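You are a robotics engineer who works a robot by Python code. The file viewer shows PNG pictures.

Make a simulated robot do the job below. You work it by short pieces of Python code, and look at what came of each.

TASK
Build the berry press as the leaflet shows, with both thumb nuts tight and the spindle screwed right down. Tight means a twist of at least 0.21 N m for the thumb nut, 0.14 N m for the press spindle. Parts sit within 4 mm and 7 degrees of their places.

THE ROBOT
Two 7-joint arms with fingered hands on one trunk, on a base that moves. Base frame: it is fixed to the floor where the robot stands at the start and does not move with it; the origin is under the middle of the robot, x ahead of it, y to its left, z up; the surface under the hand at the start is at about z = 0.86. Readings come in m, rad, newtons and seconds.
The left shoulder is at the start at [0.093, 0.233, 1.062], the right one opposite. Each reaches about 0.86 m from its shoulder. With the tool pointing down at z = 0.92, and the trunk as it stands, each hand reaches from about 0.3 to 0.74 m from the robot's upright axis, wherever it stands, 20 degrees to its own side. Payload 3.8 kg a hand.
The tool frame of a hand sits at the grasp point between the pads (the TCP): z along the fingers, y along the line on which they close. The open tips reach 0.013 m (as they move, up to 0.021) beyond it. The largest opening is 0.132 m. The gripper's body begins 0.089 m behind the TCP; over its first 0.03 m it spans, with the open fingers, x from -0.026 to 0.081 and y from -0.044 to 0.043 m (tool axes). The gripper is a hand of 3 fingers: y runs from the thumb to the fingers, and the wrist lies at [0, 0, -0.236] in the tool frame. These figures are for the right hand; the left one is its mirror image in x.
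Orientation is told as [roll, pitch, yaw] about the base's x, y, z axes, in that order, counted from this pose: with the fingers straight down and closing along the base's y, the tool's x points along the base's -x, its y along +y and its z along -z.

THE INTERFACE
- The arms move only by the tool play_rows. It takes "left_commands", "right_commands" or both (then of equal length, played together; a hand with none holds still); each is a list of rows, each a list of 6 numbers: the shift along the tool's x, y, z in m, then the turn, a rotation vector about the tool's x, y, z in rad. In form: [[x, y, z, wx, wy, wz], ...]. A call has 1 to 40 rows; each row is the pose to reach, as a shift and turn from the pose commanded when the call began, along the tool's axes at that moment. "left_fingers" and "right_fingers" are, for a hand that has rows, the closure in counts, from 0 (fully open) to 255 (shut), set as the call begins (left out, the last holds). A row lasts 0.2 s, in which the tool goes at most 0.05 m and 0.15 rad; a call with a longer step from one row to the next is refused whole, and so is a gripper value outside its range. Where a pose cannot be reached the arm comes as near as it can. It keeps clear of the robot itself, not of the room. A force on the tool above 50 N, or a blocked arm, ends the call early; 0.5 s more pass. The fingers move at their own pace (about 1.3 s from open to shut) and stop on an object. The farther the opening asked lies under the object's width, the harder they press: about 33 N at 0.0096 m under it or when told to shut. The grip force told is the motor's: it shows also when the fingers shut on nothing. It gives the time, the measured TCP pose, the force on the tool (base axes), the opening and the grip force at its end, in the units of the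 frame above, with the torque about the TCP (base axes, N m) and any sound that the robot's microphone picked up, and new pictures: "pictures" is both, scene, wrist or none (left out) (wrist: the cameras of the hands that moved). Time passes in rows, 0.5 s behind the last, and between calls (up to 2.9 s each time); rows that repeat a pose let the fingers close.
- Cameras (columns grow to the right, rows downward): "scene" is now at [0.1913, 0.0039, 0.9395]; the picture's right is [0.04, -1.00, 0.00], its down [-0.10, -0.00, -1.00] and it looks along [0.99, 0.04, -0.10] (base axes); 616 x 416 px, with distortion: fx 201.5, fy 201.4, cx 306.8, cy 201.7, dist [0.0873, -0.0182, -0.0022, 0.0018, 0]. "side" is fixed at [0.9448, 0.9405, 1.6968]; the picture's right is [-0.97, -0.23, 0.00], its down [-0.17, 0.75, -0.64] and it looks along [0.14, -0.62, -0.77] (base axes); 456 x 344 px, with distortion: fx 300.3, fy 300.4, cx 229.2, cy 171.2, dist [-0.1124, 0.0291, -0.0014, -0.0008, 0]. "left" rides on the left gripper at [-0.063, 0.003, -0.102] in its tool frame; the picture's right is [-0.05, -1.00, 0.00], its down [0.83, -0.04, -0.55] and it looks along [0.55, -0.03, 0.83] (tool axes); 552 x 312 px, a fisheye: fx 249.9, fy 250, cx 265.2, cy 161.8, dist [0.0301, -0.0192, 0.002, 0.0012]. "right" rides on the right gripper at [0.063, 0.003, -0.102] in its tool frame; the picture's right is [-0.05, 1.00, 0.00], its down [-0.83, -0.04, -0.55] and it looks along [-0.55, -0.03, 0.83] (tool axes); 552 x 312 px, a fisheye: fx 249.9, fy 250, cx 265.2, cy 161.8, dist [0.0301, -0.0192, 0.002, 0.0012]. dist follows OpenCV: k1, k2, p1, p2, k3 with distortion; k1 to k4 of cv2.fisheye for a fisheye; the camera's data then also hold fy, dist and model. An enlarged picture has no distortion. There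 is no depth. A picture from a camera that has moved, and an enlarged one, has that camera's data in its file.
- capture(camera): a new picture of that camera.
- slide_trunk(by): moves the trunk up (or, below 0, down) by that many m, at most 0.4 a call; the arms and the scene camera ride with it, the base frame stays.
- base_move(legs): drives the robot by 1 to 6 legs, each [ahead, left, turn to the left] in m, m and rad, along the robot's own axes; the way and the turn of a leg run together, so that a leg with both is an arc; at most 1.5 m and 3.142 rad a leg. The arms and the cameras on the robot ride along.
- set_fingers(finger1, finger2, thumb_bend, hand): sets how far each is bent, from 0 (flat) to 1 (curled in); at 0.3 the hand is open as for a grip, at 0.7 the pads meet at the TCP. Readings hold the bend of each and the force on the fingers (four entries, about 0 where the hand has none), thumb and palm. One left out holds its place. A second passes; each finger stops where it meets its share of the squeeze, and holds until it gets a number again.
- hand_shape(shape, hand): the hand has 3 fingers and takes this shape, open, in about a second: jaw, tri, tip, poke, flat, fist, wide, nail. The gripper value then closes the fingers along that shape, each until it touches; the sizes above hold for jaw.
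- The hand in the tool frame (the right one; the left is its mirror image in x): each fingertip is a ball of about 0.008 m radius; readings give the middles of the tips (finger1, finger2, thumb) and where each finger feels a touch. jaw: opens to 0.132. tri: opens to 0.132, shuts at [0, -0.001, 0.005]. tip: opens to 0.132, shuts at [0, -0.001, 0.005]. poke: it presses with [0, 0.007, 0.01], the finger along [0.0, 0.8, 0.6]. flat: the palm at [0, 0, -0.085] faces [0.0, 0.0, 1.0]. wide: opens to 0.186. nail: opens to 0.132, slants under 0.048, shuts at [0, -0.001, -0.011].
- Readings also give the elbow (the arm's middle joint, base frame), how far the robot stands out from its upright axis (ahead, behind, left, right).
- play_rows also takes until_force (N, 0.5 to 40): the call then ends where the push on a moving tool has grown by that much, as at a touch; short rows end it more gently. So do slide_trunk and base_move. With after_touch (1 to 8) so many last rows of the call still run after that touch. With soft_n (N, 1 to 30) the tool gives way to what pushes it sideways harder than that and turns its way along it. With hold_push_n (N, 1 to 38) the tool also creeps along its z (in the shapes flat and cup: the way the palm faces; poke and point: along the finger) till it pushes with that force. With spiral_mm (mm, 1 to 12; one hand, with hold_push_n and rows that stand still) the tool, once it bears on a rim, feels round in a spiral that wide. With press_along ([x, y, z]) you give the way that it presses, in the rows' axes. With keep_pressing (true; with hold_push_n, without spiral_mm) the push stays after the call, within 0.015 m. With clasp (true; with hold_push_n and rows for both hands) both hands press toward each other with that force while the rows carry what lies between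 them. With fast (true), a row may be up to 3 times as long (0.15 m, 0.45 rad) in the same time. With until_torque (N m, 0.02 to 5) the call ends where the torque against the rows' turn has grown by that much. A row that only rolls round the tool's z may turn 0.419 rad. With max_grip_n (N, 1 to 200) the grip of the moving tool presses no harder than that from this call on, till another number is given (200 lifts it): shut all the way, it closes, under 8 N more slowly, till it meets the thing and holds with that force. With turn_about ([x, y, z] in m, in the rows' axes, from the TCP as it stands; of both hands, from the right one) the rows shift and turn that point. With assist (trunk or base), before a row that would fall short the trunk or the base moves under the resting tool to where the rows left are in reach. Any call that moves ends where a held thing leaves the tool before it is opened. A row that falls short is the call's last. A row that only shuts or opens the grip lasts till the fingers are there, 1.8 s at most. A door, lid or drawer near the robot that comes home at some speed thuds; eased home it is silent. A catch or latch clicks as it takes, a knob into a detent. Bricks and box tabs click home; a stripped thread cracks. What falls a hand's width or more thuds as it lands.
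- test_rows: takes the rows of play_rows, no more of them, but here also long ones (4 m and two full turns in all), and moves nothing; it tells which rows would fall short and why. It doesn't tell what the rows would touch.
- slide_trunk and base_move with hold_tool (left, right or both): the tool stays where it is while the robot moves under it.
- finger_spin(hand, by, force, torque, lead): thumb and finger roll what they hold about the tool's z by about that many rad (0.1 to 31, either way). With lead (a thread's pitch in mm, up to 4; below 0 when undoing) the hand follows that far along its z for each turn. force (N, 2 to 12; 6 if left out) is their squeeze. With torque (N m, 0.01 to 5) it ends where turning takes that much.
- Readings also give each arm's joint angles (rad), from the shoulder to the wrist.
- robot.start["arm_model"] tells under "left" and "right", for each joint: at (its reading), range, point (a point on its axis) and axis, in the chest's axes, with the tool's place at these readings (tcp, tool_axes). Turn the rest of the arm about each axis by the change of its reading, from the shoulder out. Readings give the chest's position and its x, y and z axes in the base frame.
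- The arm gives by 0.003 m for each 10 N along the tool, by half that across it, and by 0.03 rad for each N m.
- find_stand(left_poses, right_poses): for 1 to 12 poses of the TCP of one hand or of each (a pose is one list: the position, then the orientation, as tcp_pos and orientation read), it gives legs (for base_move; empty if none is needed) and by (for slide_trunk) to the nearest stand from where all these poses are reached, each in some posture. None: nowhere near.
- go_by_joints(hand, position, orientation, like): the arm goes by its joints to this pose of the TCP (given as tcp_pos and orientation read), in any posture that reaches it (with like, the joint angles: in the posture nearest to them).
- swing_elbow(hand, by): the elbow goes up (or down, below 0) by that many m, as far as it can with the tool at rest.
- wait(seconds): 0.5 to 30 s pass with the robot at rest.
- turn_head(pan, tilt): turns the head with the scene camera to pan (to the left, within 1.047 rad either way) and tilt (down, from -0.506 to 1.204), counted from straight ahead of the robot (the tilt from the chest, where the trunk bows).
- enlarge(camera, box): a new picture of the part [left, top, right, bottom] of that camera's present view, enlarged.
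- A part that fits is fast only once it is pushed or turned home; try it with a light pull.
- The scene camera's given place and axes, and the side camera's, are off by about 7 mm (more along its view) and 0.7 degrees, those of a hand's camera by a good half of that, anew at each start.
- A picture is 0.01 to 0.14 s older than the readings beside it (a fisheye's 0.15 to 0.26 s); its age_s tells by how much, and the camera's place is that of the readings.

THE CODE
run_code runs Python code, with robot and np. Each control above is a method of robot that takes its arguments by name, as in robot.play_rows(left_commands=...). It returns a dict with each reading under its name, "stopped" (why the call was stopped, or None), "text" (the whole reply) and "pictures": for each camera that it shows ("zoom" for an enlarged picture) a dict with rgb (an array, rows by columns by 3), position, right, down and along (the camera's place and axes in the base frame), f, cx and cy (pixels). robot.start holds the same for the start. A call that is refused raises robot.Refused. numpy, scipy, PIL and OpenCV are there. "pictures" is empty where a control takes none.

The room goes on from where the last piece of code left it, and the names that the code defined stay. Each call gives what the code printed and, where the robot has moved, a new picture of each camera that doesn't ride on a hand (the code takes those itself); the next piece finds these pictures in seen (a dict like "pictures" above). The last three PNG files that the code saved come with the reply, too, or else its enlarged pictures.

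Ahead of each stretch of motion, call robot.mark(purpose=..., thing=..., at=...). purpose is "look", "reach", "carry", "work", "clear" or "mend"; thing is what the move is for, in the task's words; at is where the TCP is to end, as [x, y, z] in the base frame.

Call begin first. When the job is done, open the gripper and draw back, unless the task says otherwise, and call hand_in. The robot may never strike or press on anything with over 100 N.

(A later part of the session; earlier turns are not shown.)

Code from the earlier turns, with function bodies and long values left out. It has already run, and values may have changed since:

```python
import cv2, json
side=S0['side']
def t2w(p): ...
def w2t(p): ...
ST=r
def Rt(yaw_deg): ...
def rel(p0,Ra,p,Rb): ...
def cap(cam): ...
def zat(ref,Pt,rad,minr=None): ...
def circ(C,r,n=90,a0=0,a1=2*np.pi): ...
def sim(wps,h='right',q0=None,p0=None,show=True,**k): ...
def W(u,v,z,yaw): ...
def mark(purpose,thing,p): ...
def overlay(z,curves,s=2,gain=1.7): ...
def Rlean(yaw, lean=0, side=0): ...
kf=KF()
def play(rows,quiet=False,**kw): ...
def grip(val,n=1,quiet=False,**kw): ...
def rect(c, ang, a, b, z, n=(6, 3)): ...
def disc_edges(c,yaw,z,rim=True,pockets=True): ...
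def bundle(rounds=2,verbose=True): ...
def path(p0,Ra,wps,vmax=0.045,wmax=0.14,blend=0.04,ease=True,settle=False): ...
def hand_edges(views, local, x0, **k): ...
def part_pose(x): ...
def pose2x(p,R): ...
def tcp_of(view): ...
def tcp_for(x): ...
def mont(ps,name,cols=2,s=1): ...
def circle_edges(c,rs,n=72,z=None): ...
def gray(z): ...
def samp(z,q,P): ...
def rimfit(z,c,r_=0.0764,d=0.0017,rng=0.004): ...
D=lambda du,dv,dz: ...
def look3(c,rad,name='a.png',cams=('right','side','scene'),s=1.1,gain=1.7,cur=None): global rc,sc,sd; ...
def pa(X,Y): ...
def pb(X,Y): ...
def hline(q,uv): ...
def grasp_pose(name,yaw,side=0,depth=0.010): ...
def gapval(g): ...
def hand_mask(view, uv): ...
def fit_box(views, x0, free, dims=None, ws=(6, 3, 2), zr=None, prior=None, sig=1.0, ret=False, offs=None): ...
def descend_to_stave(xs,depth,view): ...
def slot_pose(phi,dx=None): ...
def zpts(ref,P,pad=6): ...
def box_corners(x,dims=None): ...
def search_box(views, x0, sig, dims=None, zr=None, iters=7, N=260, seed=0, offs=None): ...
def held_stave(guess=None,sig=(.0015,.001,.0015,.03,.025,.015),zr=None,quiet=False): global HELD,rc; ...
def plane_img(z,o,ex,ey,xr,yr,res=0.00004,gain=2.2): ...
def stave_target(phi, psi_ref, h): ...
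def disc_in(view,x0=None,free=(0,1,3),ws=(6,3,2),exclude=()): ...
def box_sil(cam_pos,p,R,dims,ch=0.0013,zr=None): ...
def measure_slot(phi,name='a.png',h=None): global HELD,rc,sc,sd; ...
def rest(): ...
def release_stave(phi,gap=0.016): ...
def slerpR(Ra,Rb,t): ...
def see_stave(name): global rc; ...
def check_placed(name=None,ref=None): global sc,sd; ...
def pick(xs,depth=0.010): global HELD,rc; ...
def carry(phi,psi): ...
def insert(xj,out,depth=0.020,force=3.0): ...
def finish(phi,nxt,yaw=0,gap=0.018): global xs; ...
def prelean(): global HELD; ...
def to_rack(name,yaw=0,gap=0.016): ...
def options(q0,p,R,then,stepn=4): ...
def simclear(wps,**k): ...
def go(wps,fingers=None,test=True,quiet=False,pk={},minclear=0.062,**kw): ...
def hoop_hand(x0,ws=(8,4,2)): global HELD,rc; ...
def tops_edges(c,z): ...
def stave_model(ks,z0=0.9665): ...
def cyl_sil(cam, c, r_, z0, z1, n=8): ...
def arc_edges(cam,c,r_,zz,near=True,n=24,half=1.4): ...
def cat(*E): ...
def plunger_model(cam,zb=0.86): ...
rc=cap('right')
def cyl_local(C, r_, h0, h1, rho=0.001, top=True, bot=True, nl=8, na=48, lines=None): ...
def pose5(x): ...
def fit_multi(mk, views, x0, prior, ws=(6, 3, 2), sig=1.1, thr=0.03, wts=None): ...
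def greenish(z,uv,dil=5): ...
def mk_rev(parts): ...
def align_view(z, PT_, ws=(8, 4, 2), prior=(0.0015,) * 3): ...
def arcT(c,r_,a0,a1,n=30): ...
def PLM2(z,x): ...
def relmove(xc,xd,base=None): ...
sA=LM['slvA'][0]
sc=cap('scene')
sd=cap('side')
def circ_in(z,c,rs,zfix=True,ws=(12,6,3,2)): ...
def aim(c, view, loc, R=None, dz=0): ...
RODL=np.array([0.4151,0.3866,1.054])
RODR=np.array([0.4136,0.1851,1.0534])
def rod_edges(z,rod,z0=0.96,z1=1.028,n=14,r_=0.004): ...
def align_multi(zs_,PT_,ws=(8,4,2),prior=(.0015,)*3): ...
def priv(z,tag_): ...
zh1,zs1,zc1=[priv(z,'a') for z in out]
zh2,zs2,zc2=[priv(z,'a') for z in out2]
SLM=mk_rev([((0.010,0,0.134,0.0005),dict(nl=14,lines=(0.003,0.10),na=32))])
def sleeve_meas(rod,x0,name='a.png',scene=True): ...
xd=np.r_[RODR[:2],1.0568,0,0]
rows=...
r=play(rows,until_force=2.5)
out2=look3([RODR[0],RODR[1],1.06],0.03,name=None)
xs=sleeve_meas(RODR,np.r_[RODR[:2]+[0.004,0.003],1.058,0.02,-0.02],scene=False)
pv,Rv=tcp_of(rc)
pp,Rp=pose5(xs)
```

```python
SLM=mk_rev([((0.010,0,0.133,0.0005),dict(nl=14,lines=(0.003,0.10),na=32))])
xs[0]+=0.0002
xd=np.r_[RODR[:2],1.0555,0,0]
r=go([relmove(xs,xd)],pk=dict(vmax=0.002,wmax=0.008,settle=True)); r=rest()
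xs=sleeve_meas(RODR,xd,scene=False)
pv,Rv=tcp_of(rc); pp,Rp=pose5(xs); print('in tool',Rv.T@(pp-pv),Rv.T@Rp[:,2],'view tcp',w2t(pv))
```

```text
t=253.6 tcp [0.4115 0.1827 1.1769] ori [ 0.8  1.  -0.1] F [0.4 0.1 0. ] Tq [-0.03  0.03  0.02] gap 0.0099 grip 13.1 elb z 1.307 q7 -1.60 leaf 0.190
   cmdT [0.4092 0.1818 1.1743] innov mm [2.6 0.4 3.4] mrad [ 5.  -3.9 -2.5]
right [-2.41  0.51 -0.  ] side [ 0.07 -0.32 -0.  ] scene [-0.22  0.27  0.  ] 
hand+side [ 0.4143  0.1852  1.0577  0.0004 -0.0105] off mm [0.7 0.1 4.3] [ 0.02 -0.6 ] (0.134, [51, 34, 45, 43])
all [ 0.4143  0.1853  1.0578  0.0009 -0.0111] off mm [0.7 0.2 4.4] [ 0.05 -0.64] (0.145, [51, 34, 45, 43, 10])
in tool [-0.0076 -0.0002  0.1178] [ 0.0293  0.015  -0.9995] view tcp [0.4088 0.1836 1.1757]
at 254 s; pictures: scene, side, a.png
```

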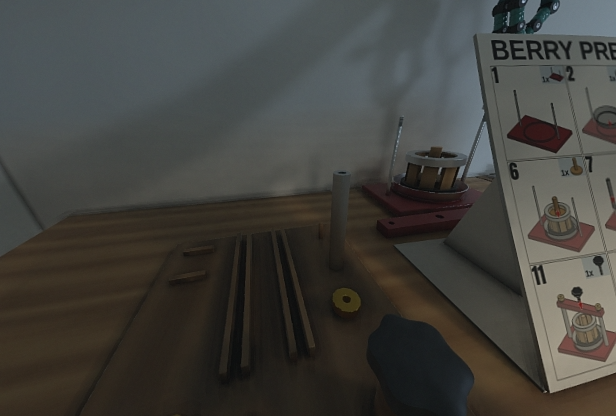

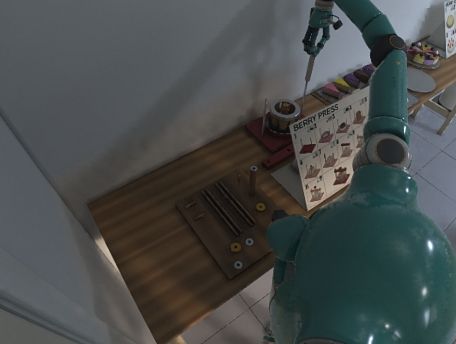

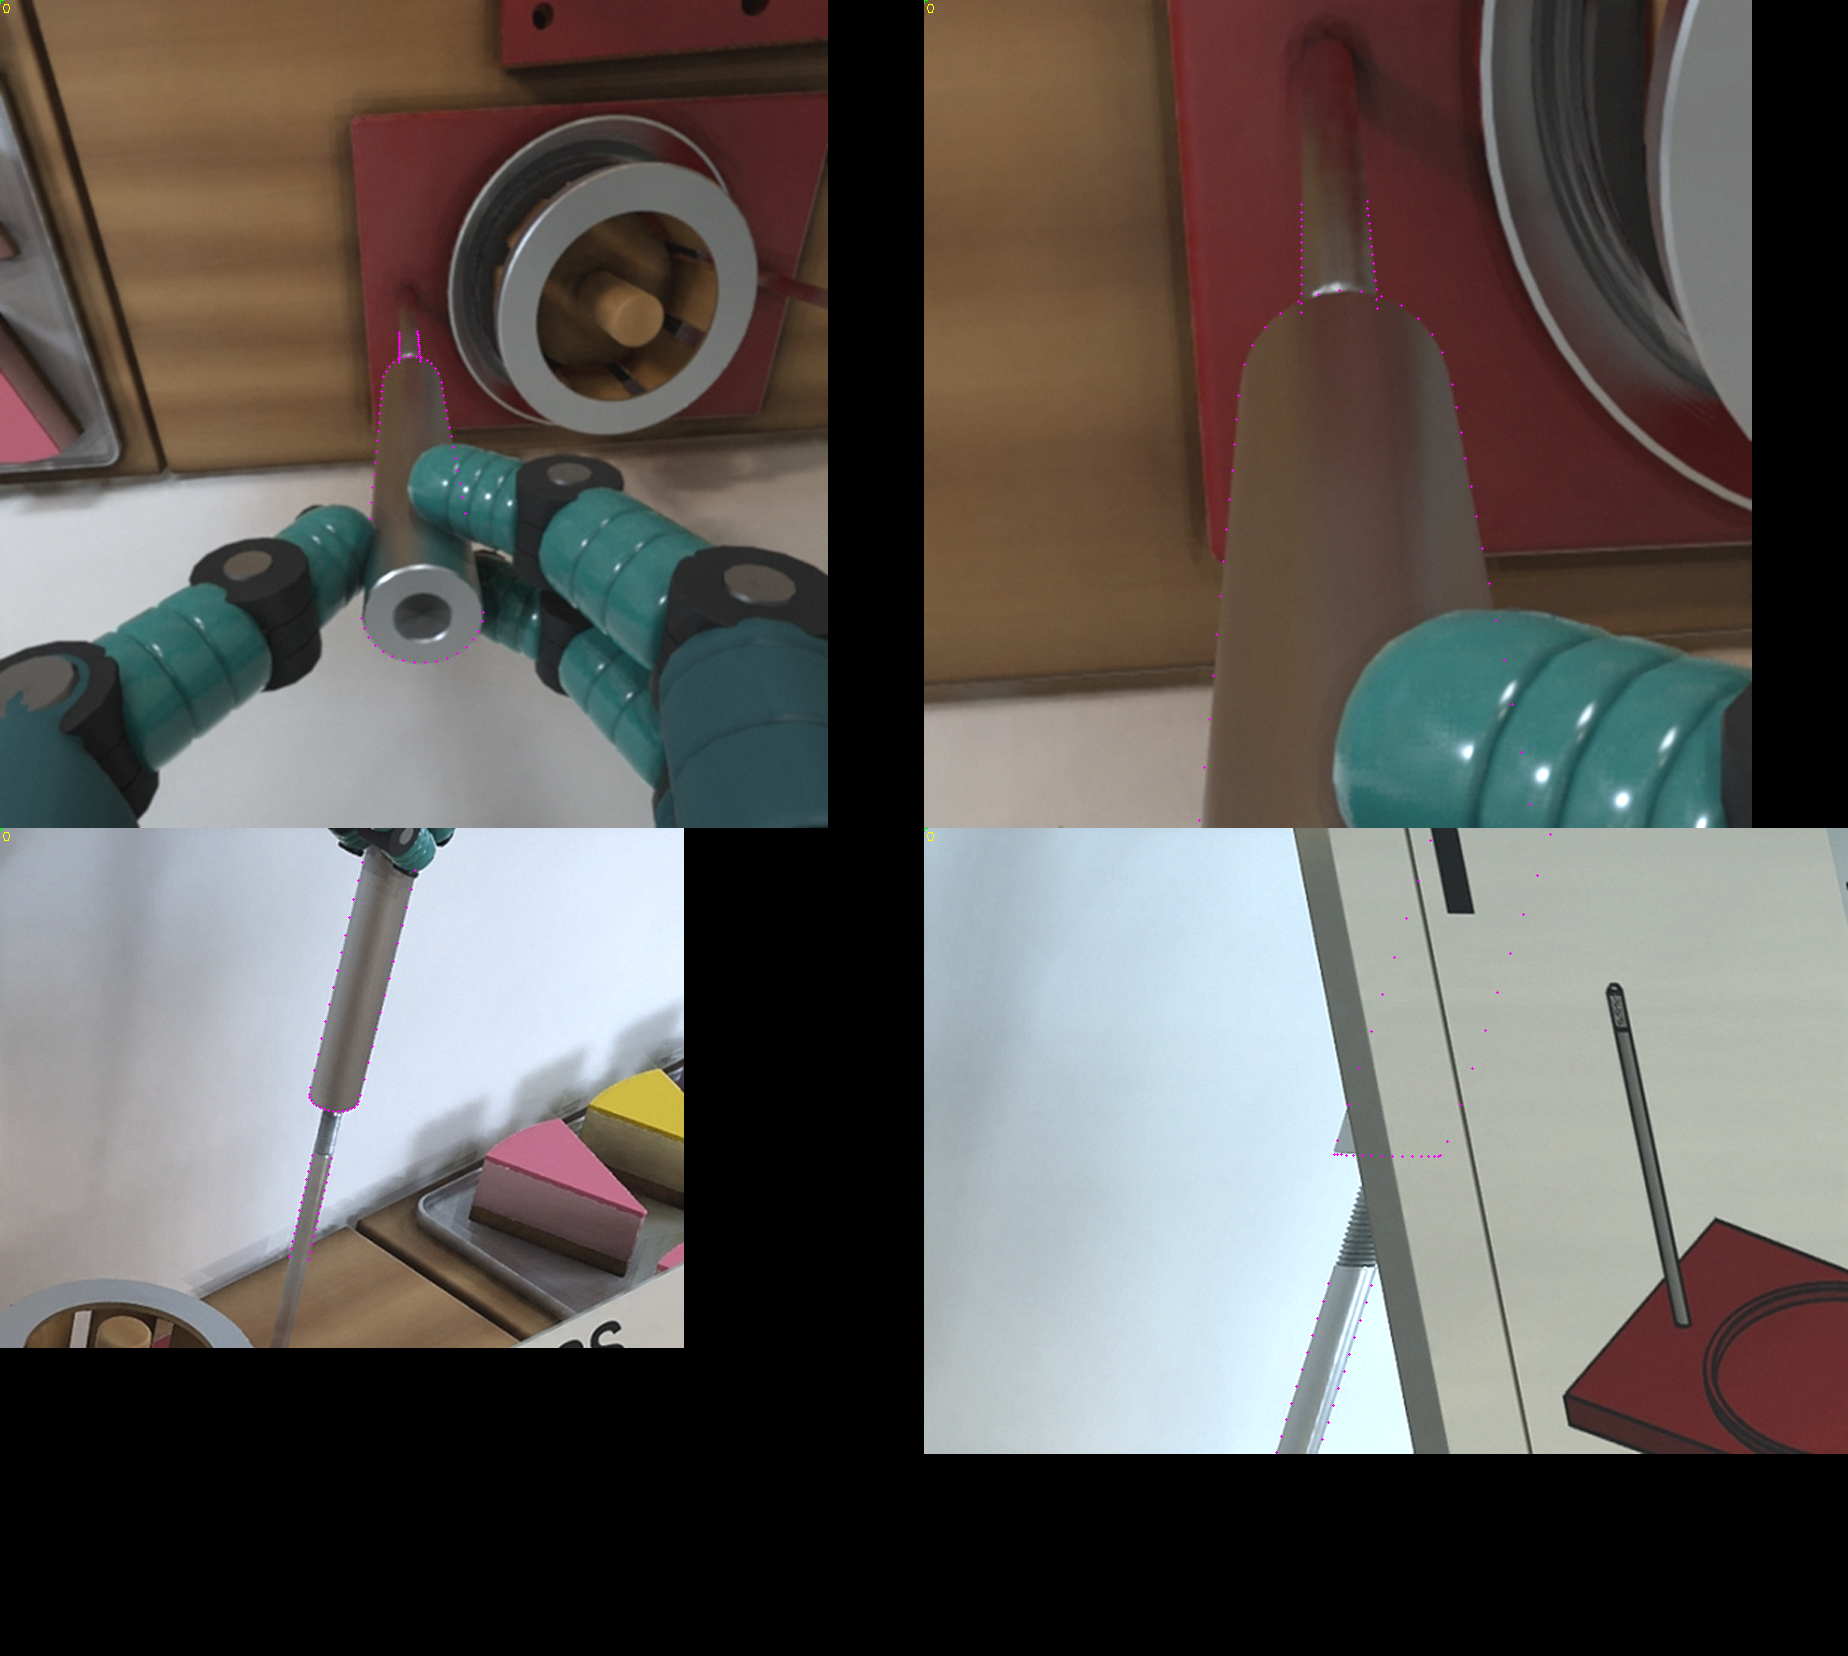

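```python
r=go([(kf.p+D(-0.0005,-0.0001,-0.0032),kf.R.copy())],pk=dict(vmax=0.0015,settle=True)); r=rest()
xs=sleeve_meas(RODR,np.r_[RODR[:2],1.055,0,-0.01],scene=False)
```

```text
t=255.2 tcp [0.4103 0.1832 1.1726] ori [ 0.8  1.  -0.1] F [-0.6  0.7 -0.8] Tq [-0.04  0.    0.01] gap 0.0099 grip 12.6 elb z 1.305 q7 -1.59 leaf 0.190
   cmdT [0.4091 0.1818 1.1715] innov mm [1.4 1.7 1.2] mrad [ 4.2 -3.1 -2.2]
right [-1.77 -0.27 -0.  ] side [ 0.2  -0.56  0.  ] scene [-0.21  0.26  0.  ] 
hand+side [ 0.4136  0.1857  1.0551  0.0012 -0.0078] off mm [-0.   0.6  1.7] [ 0.07 -0.45] (0.138, [50, 33, 51, 43])
all [ 0.4135  0.1857  1.0552  0.0014 -0.0081] off mm [-0.1  0.6  1.8] [ 0.08 -0.47] (0.147, [50, 33, 50, 43, 15])
at 256 s; pictures: scene, side, a.png
```

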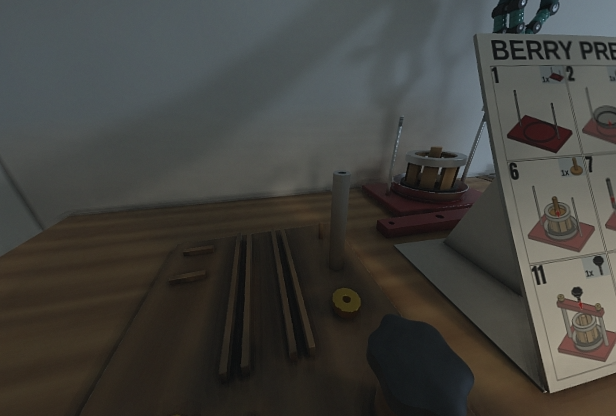

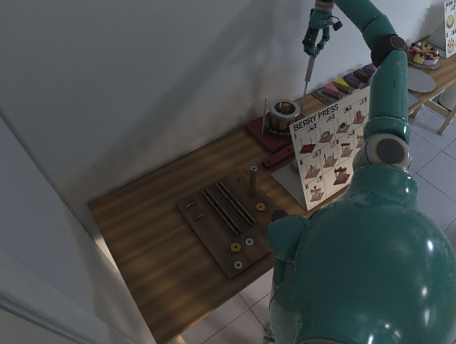

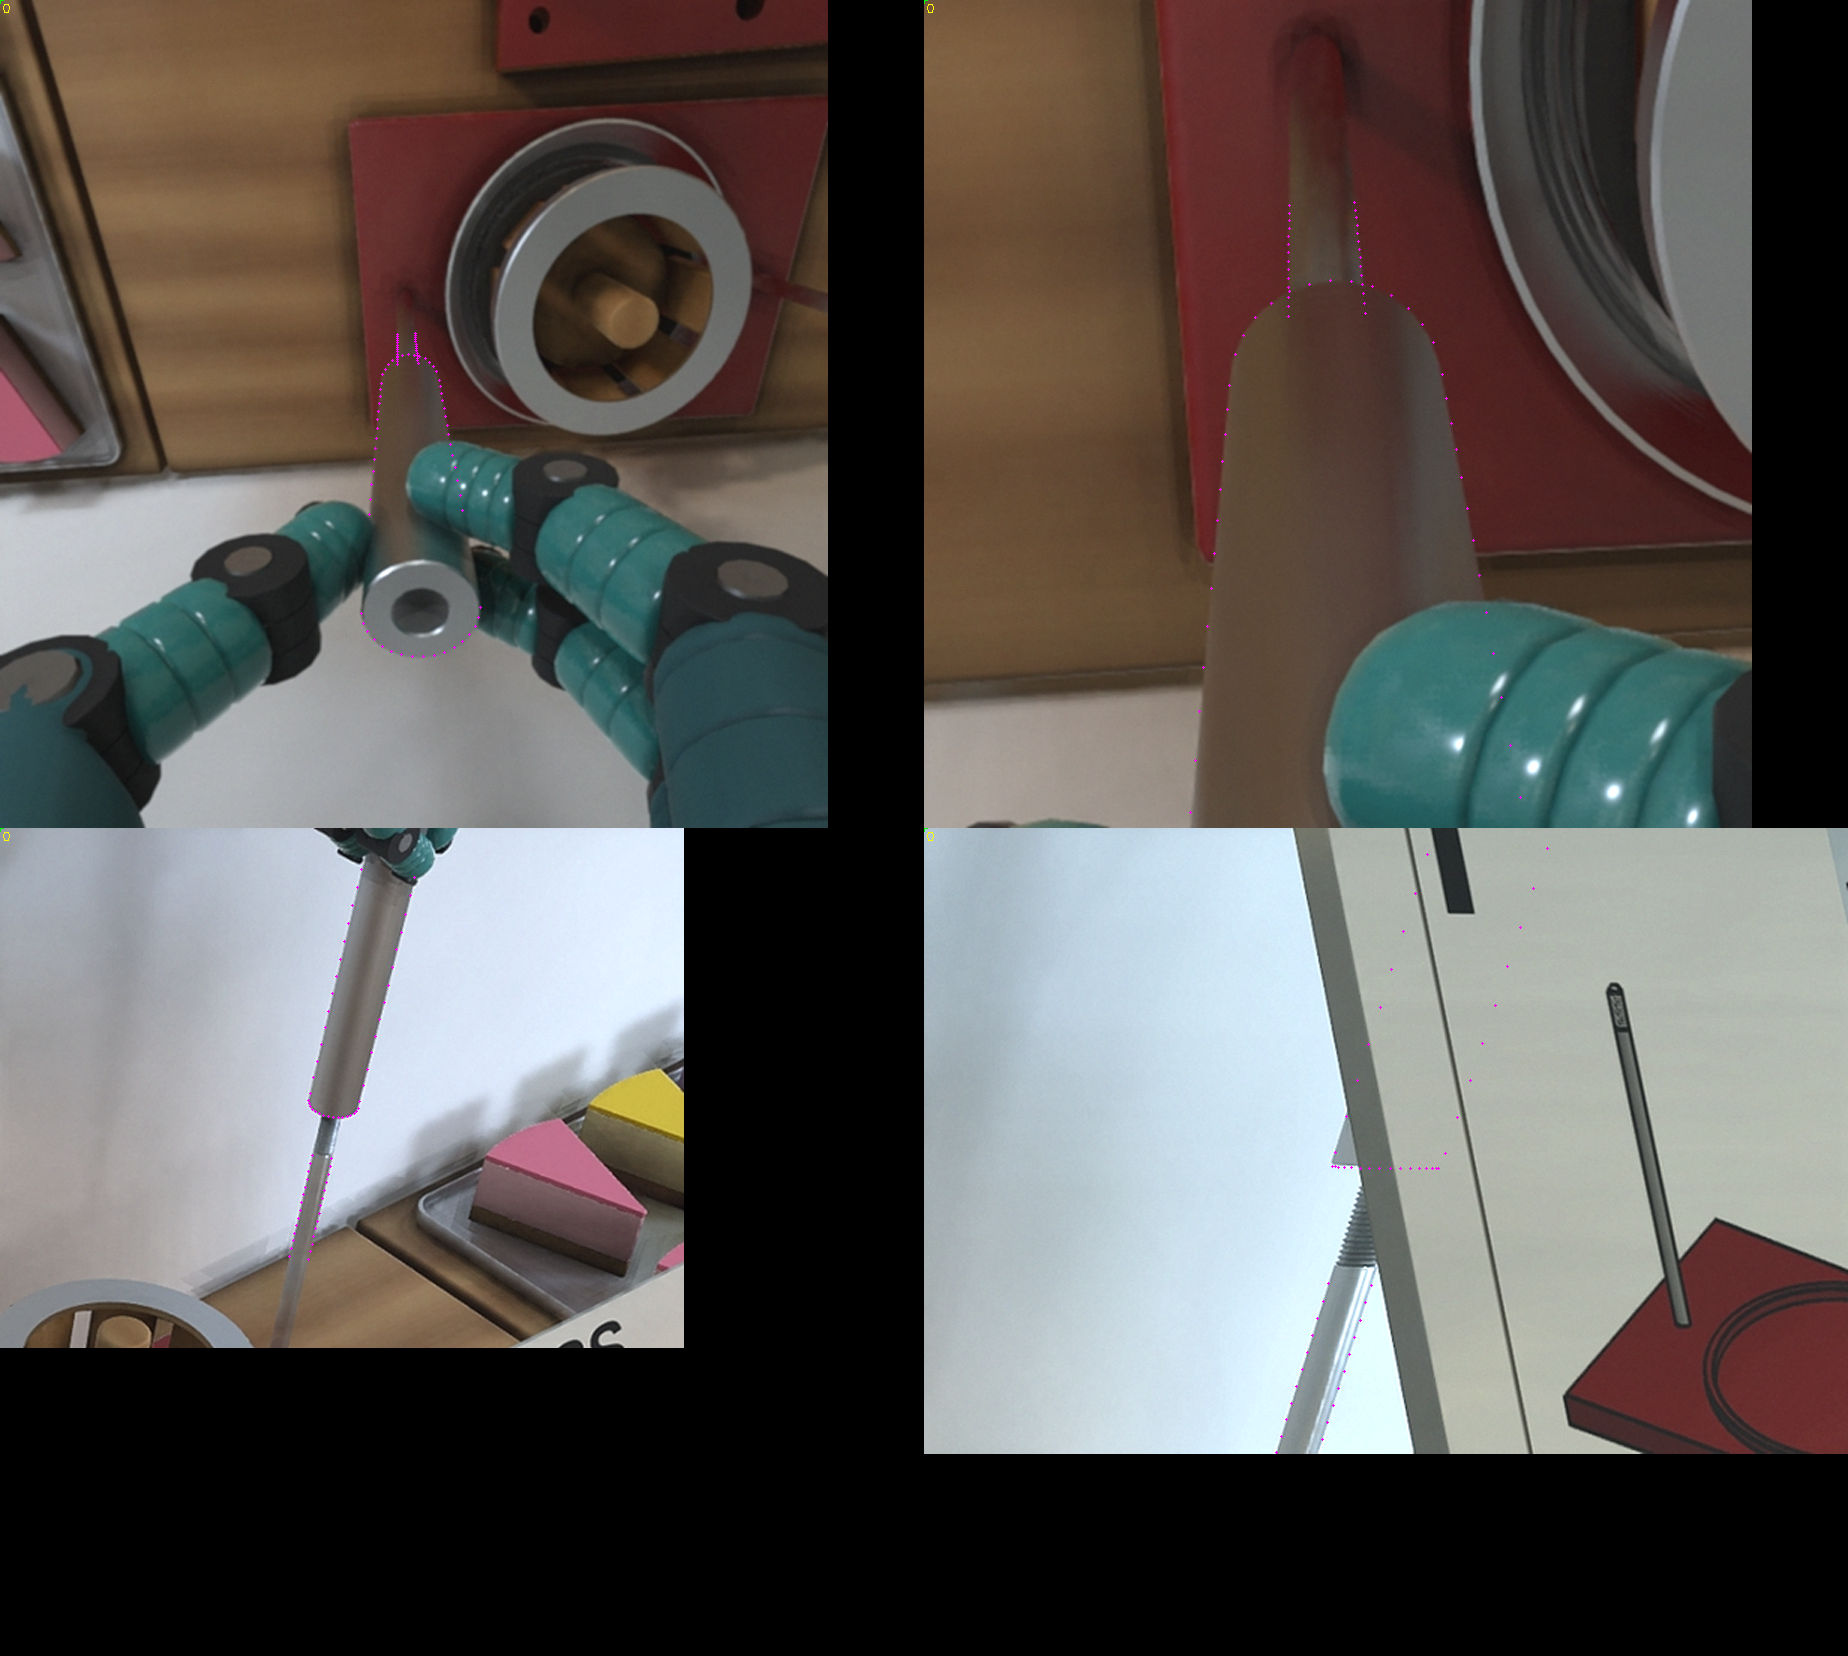

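```python
def rows_d(ds): return [[float(a) for a in rel(kf.p,kf.R,kf.p+D(*d),kf.R)] for d in ds]
rows=rows_d([(0.0001,-0.0006,-zz) for zz in (0.0004,0.001,0.002,0.003,0.004,0.0055,0.008,0.012,0.016)])
r=play(rows,until_force=2.5); print(r['right_touch'],r['right_finger forces'])
out2=look3([RODR[0],RODR[1],1.06],0.03,name=None)
mont([overlay(o,[],1.3) for o in out2],'b.png',3)
```

```text
t=257.9 tcp [0.409  0.1815 1.1557] ori [ 0.8  1.  -0.1] F [ 0.3  0.3 -0.8] Tq [-0.05 -0.03  0.06] gap 0.0102 grip 13.2 elb z 1.304 q7 -1.58 leaf 0.189
   cmdT [0.4092 0.1813 1.1555] innov mm [-0.3  0.2  0.2] mrad [ 3.4 -2.4 -1.9]
[[0.0062, 0.0059, 0.0042], [-0.0088, 0.0102, 0.005], [-0.0014, -0.0066, 0.0037]] [3.0, 9.4, 0.1, 0.0, 10.4, 0.1]
at 258 s; pictures: scene, side, b.png
```

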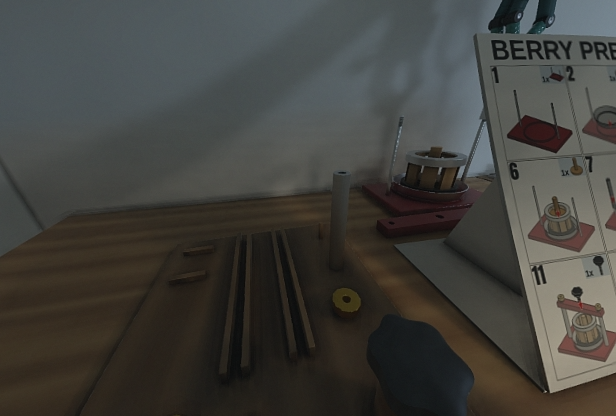

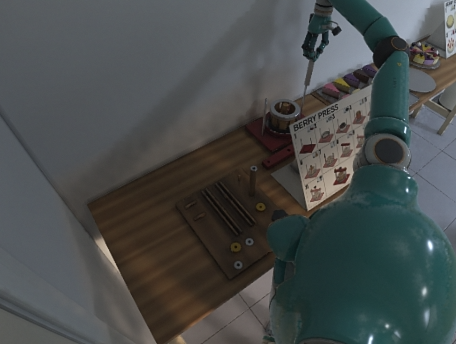

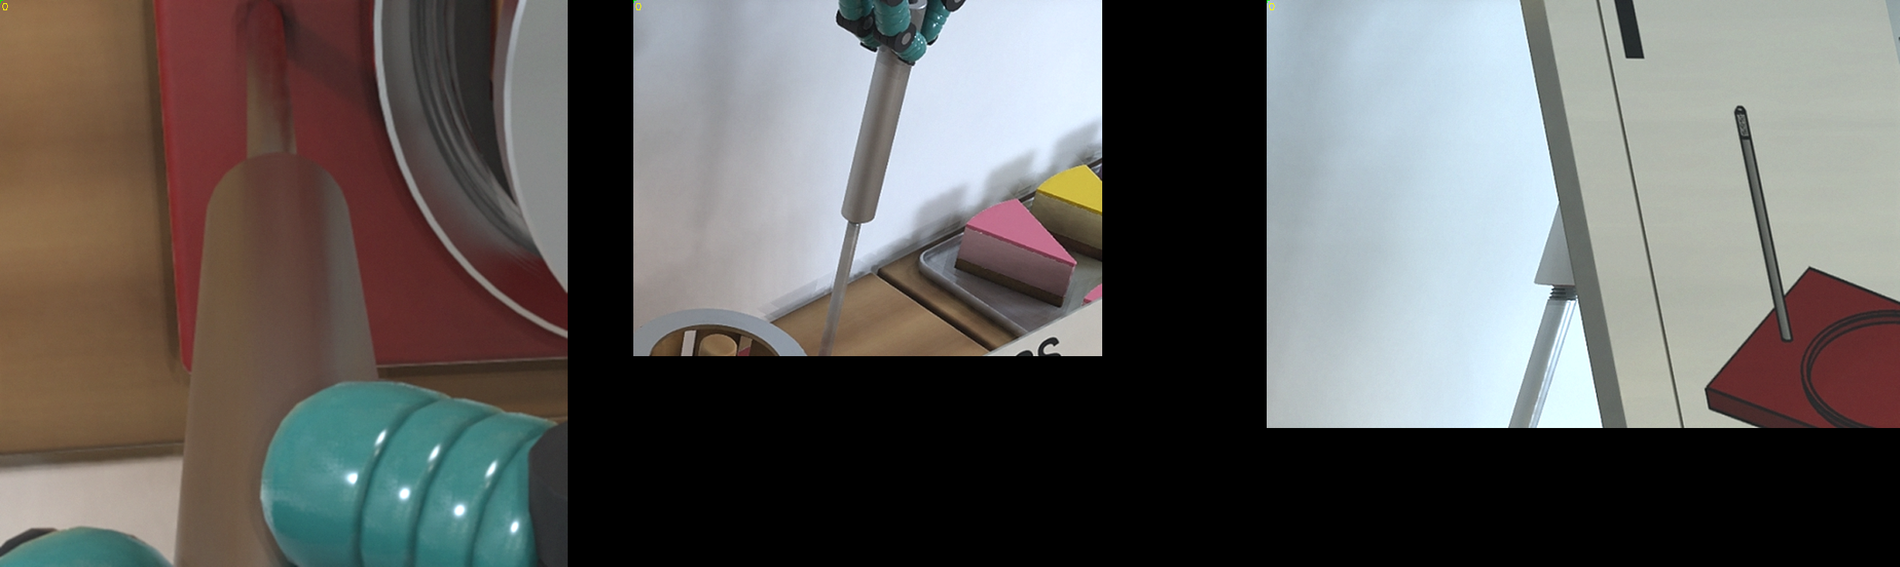

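```python
pA=kf.p.copy(); RA=kf.R.copy()
r=go([(pA+D(0.0008,0,-0.06),RA),(pA+D(0.0010,0,-0.152),RA)],pk=dict(vmax=0.014,settle=False))
r=play(rows_d([(0,0,-zz) for zz in (0.003,0.006,0.008,0.010,0.012)]),until_force=3)
out2=look3([RODR[0],RODR[1],0.96],0.1,name=None)
mont([overlay(o,[],1.3) for o in out2],'b.png',3)
```

```text
t=261.1 tcp [0.4099 0.1822 1.0068] ori [ 0.9  1.  -0.1] F [ 2.2  0.9 -0.8] Tq [-0.03 -0.01 -0.02] gap 0.0102 grip 12.6 elb z 1.283 q7 -1.54 leaf 0.141
   cmdT [0.4102 0.1814 1.0039] innov mm [-0.6  0.7  3.5] mrad [ 5.1 -2.2 -1.7]
t=262.7 tcp [0.4102 0.1831 1.0012] ori [ 0.8  1.  -0.1] F [-0.2  0.4 -2.2] Tq [-0.04  0.02  0.02] gap 0.0103 grip 12.5 elb z 1.284 q7 -1.54 leaf 0.138
   > stopped in row 5 (right hand): the force on the tool changed by as much as was asked; the commanded pose now lies on the row's line, as far along as the tool got
   cmdT [0.4102 0.1816 1.0017] innov mm [0.  1.7 0.7] mrad [ 2.5 -1.9 -1.5]
at 263 s; pictures: scene, side, b.png
```

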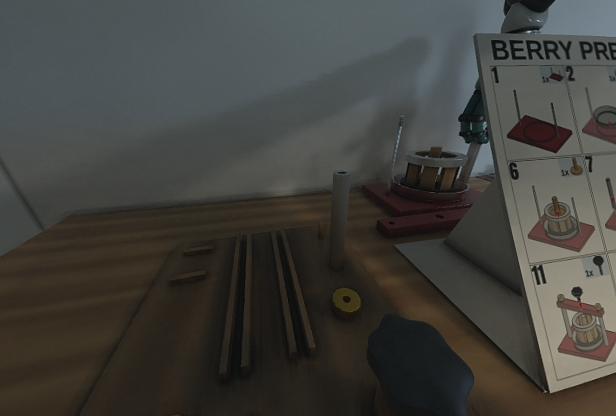

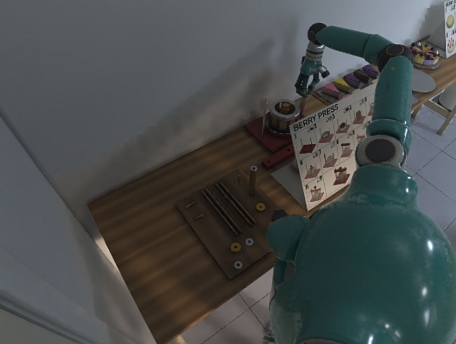

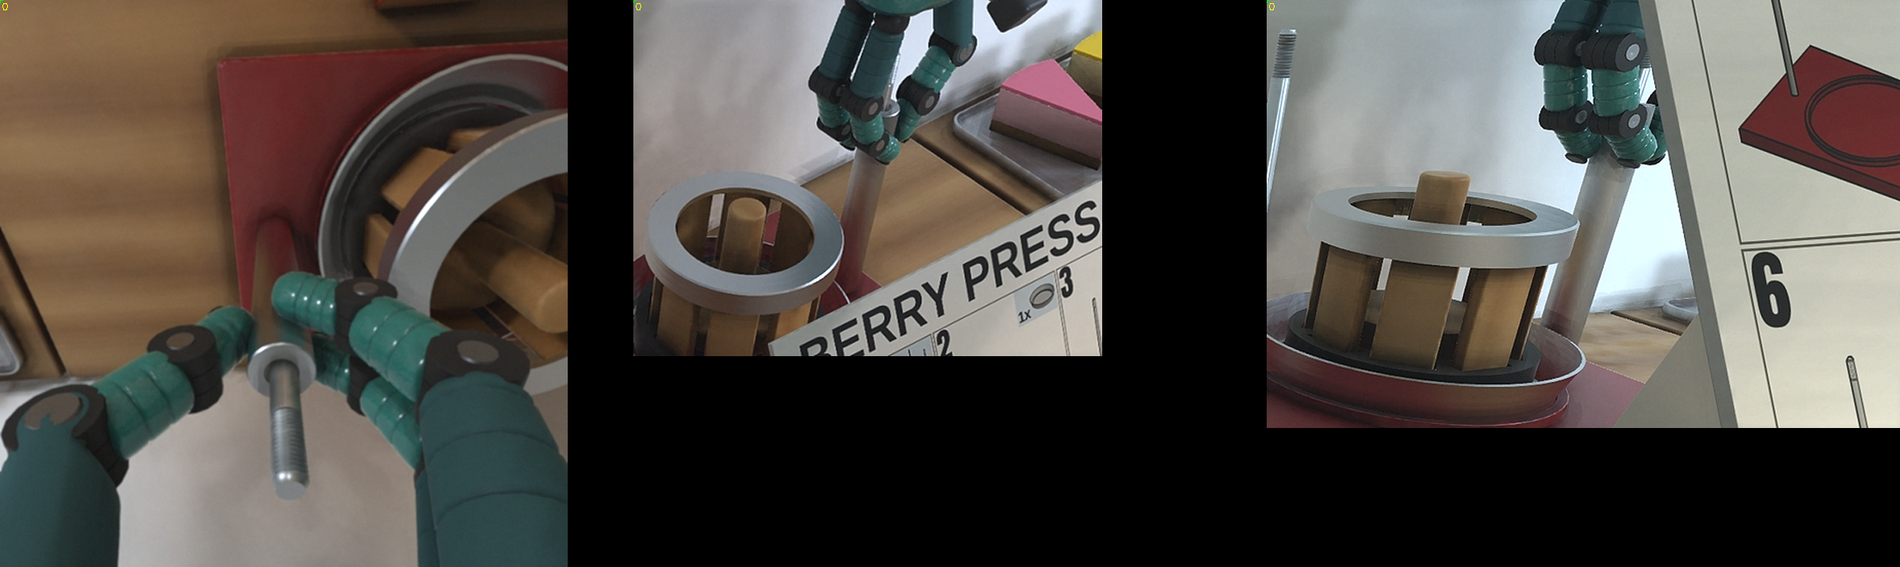

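```python
mark('clear','sleeve',[RODR[0],RODR[1],1.10])
r=play(rows_d([(0,0,-0.003),(0,0,-0.003)]),right_fingers=gapval(0.031)); print(r['right_fingertips'])
assert r['right_finger_gap']>0.026
pn=w2t(kf.p)
mark('reach','sleeve',[sA[0],sA[1],0.988])
wps=[W(pn[0]+0.001,pn[1],1.115,0),W(0.37,0.47,1.11,0),W(sA[0],sA[1]-0.001,1.085,0),W(sA[0],sA[1]-0.001,1.025,0)]
pk=dict(vmax=0.042,blend=0.035,settle=True); qe=sim(wps+[W(sA[0],sA[1],0.987,0)],**pk)
r=go(wps,pk=pk); r=rest()
out=look3([sA[0],sA[1],0.99],0.045,name=None)
cs=circ_in(out[0],sA-[0,0,0.0006],[0.0100,0.0046]); pv,Rv=tcp_of(out[0]); print(cs,'view tcp',w2t(pv))
zc=zat(sc,[RODR[0],RODR[1],0.98],0.06); zs=zat(sd,[RODR[0],RODR[1],0.98],0.06)
mont([overlay(out[0],[circ(cs[0],0.01)],1.3),overlay(zc,[],1.3),overlay(zs,[],1.7)],'a.png',3)
```

```text
t=264.1 tcp [0.4085 0.1823 1.0007] ori [ 0.8  1.  -0.1] F [ 0.1 -0.9 -0.3] Tq [0.02 0.01 0.  ] gap 0.0302 grip 0.1 elb z 1.281 q7 -1.54 leaf 0.139
   cmdT [0.41   0.1817 0.9996] innov mm [-1.7  0.6  2. ] mrad [ 2.1 -1.7 -1.3]
[[0.0121, 0.0228, 0.0062], [-0.0119, 0.0226, 0.0056], [-0.0005, -0.0241, 0.0043]]
sim: min clear 0.091 end clear 0.111 maxerr 0.0000 elbow z 1.274 [ 1.6   1.44 -1.41  2.3   1.72 -1.38  0.08]
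t=268.2 tcp [0.2176 0.5892 1.0257] ori [-0.1  0.3 -0. ] F [0.3 0.5 0.6] Tq [ 0.01 -0.02  0.02] gap 0.0303 grip 0.0 elb z 1.287 q7 0.06 leaf 0.108
   cmdT [0.2202 0.5906 1.0253] innov mm [-3.3 -1.7  0.7] mrad [-2.   6.  -0.5]
(array([0.2207, 0.5914, 1.0048]), 0.044, [94]) view tcp [0.2179 0.5893 1.0259]
at 269 s; pictures: scene, side, a.png
```

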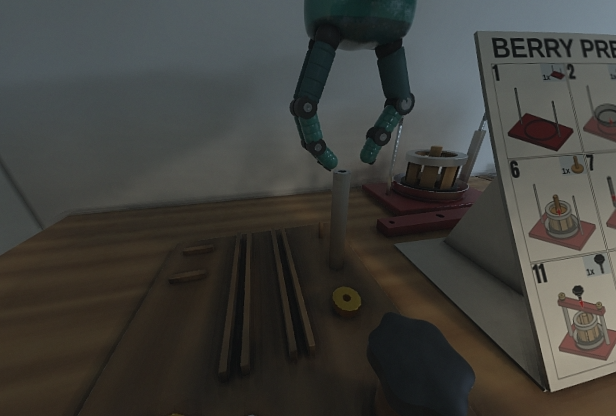

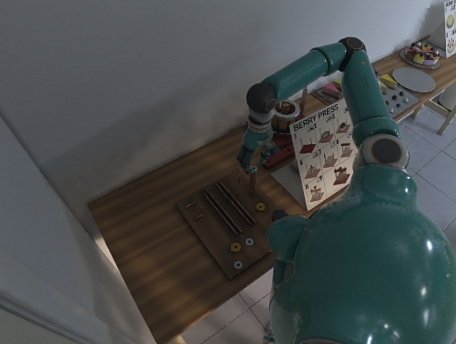

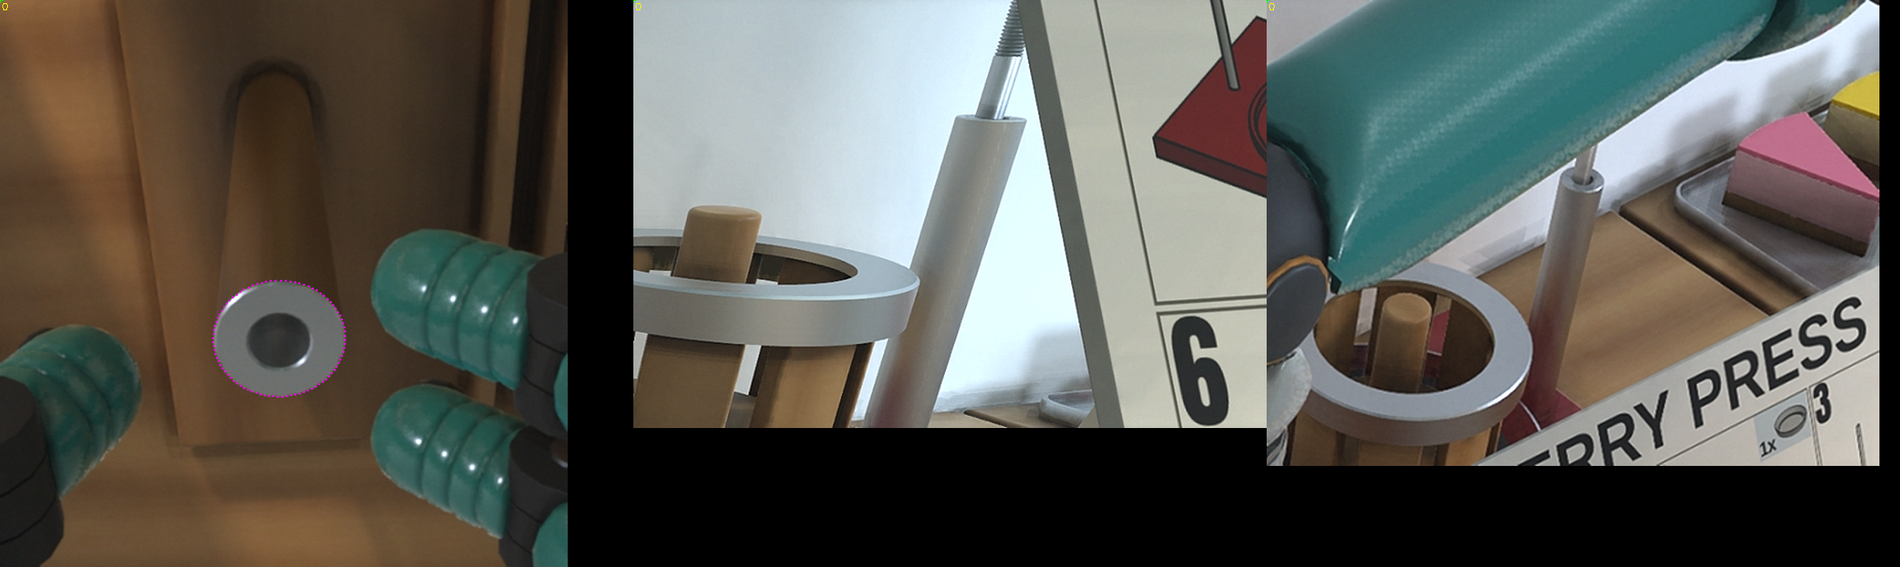

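```python
a=np.asarray(side['rgb']).astype(float); b=np.asarray(cap('side')['rgb']).astype(float)
def crop(im,b_,s=6): return {'rgb':cv2.resize(np.clip(im[b_[1]:b_[3],b_[0]:b_[2]]*1.5,0,255).astype(np.uint8),None,fx=s,fy=s,interpolation=cv2.INTER_CUBIC)}
bx=[280,110,360,220]
mont([crop(a,bx),crop(b,bx),crop(np.abs(a-b)*2,bx)],'a.png',3)
g=lambda im:im[135:200,300:345].mean(2)
print(cv2.phaseCorrelate(g(a),g(b)))
print(ST['chest position'],ST['chest axes'],w2t(sc['position']))
```

```text
((0.5162350848511963, 0.021520386925644175), 0.9780789139719743)
[0.7351, 0.6814, 1.1847] [[0.9605, -0.254, -0.1141], [0.2557, 0.9668, 0.0], [0.1103, -0.0292, 0.9935]] [0.0138 0.6822 1.0686]
at 269 s; pictures: a.png
```

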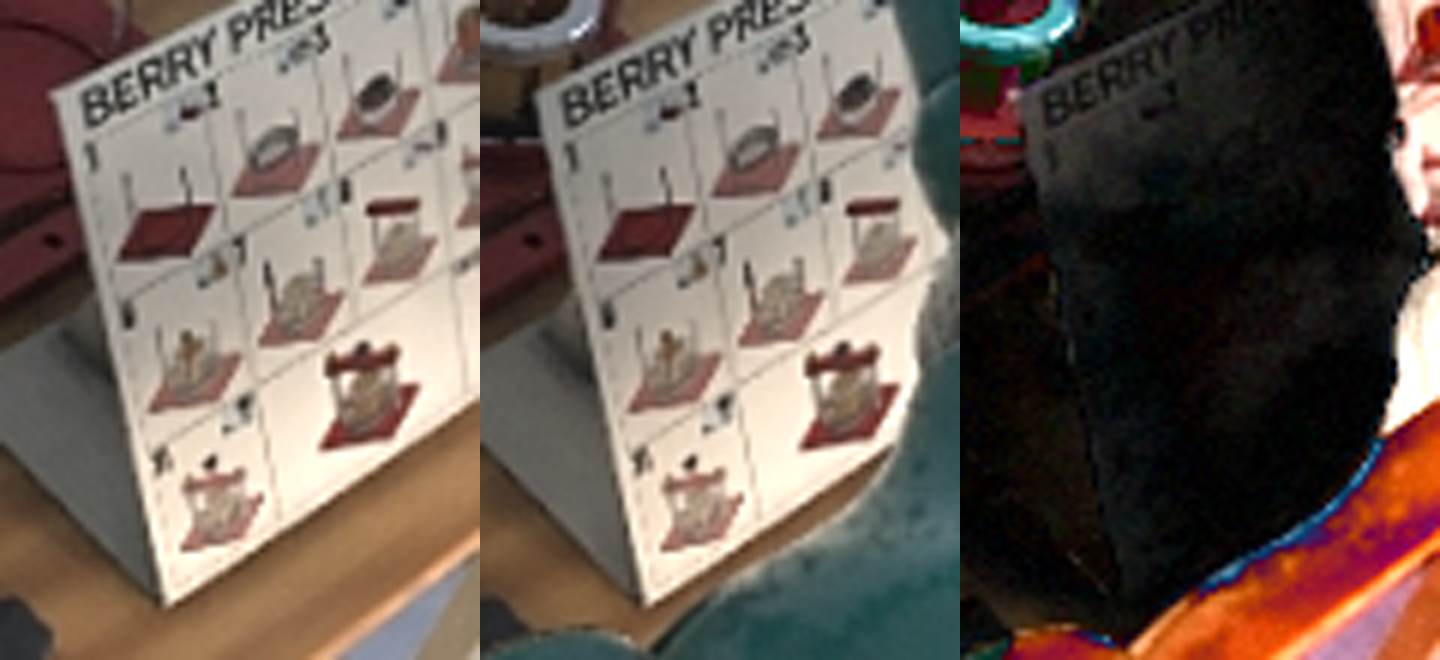

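```python
tg=aim(t2w(cs[0]),out[0],[0,0.001,-0.017],Rt(0)); print(w2t(tg[0]))
r=go([(tg[0]+[0,0,0.028],tg[1]),tg],pk=dict(vmax=0.012,blend=0.004,settle=True))
r=grip(gapval(0.004),max_grip_n=14); print(r['right_touch'])
assert min(r['right_finger forces'][:2])>1.5
pn=w2t(kf.p); dzb=0.133-0.017
mark('carry','sleeve',[RODL[0],RODL[1],1.0])
wps=[W(pn[0],pn[1],1.10,0),W(0.34,0.50,1.195,0),W(RODL[0]-0.002,RODL[1]-0.001,1.195,Rlean(0,0,0)),W(RODL[0]-0.002,RODL[1]-0.001,1.054+dzb+0.007,0)]
pk=dict(vmax=0.04,blend=0.035,settle=True); sim(wps,**pk)
r=go(wps,pk=pk); r=rest(); print(r['right_mean force'],r['right_touch'],r['right_fingertips'],r['right_finger forces'])
out2=look3([RODL[0],RODL[1],1.08],0.06,name=None)
mont([overlay(o,[],1.3) for o in out2],'b.png',3)
xs=sleeve_meas(RODL,np.r_[RODL[:2],1.062,-0.03,0])
```

```text
[0.2227 0.5915 0.9872]
t=270.1 tcp [0.2219 0.5904 0.9884] ori [-0.1  0.3 -0. ] F [-0.6  0.1  0.5] Tq [-0.01 -0.01 -0.04] gap 0.0303 grip 0.0 elb z 1.273 q7 0.08 leaf 0.110
   cmdT [0.2225 0.5914 0.9875] innov mm [-0.8 -1.1  1.2] mrad [-2.   6.  -0.5]
grip: stop None gap 0.0135 N 13.9 tips [[0.0119, 0.0112, 0.0049], [-0.0122, 0.0143, 0.0057], [0.0003, -0.0145, 0.0025]] ff [5.8, 8.5, 0.1, 0.0, 11.3, 0.1] bend [0.68, 0.67, 0.66] F [ 0.1 -0.1  0.8]
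[[0.0061, 0.0085, 0.003], [-0.0075, 0.0093, 0.0046], [-0.0001, -0.007, 0.003]]
sim: min clear 0.094 end clear 0.180 maxerr 0.0000 elbow z 1.308 [ 1.76  1.66 -1.28  1.37  1.83 -1.91 -0.96]
t=275.0 tcp [0.4146 0.3871 1.1773] ori [ 0.1 -0.1 -0.1] F [ 0.2  0.2 -1.2] Tq [-0.03  0.    0.02] gap 0.0118 grip 14.1 elb z 1.307 q7 -0.96 leaf 0.179
   cmdT [0.4133 0.3858 1.1771] innov mm [1.5 1.5 0.3] mrad [ 1.  -1.  -1.5]
[0.34, 0.61, -0.89] [[0.0058, 0.0085, 0.0039], [-0.0092, 0.0084, 0.0053], [0.0001, -0.0076, 0.0024]] [[0.0122, 0.0114, 0.0053], [-0.0122, 0.0143, 0.0057], [0.0003, -0.0145, 0.0025]] [5.5, 8.4, 0.0, 0.0, 11.3, 0.0]
right [-8.25  0.14  0.  ] side [ 0.82 -0.84  0.  ] scene [107.54 -77.72   0.  ] 
hand+side [ 0.4149  0.3863  1.0592 -0.0228  0.0068] off mm [-0.2 -0.3  5.2] [-1.31  0.39] (0.138, [32, 16, 48, 43])
all [ 0.4158  0.3858  1.057  -0.0265 -0.0011] off mm [ 0.7 -0.8  3. ] [-1.52 -0.06] (0.358, [31, 17, 49, 36, 25, 52])
at 276 s; pictures: scene, side, b.png, a.png
```

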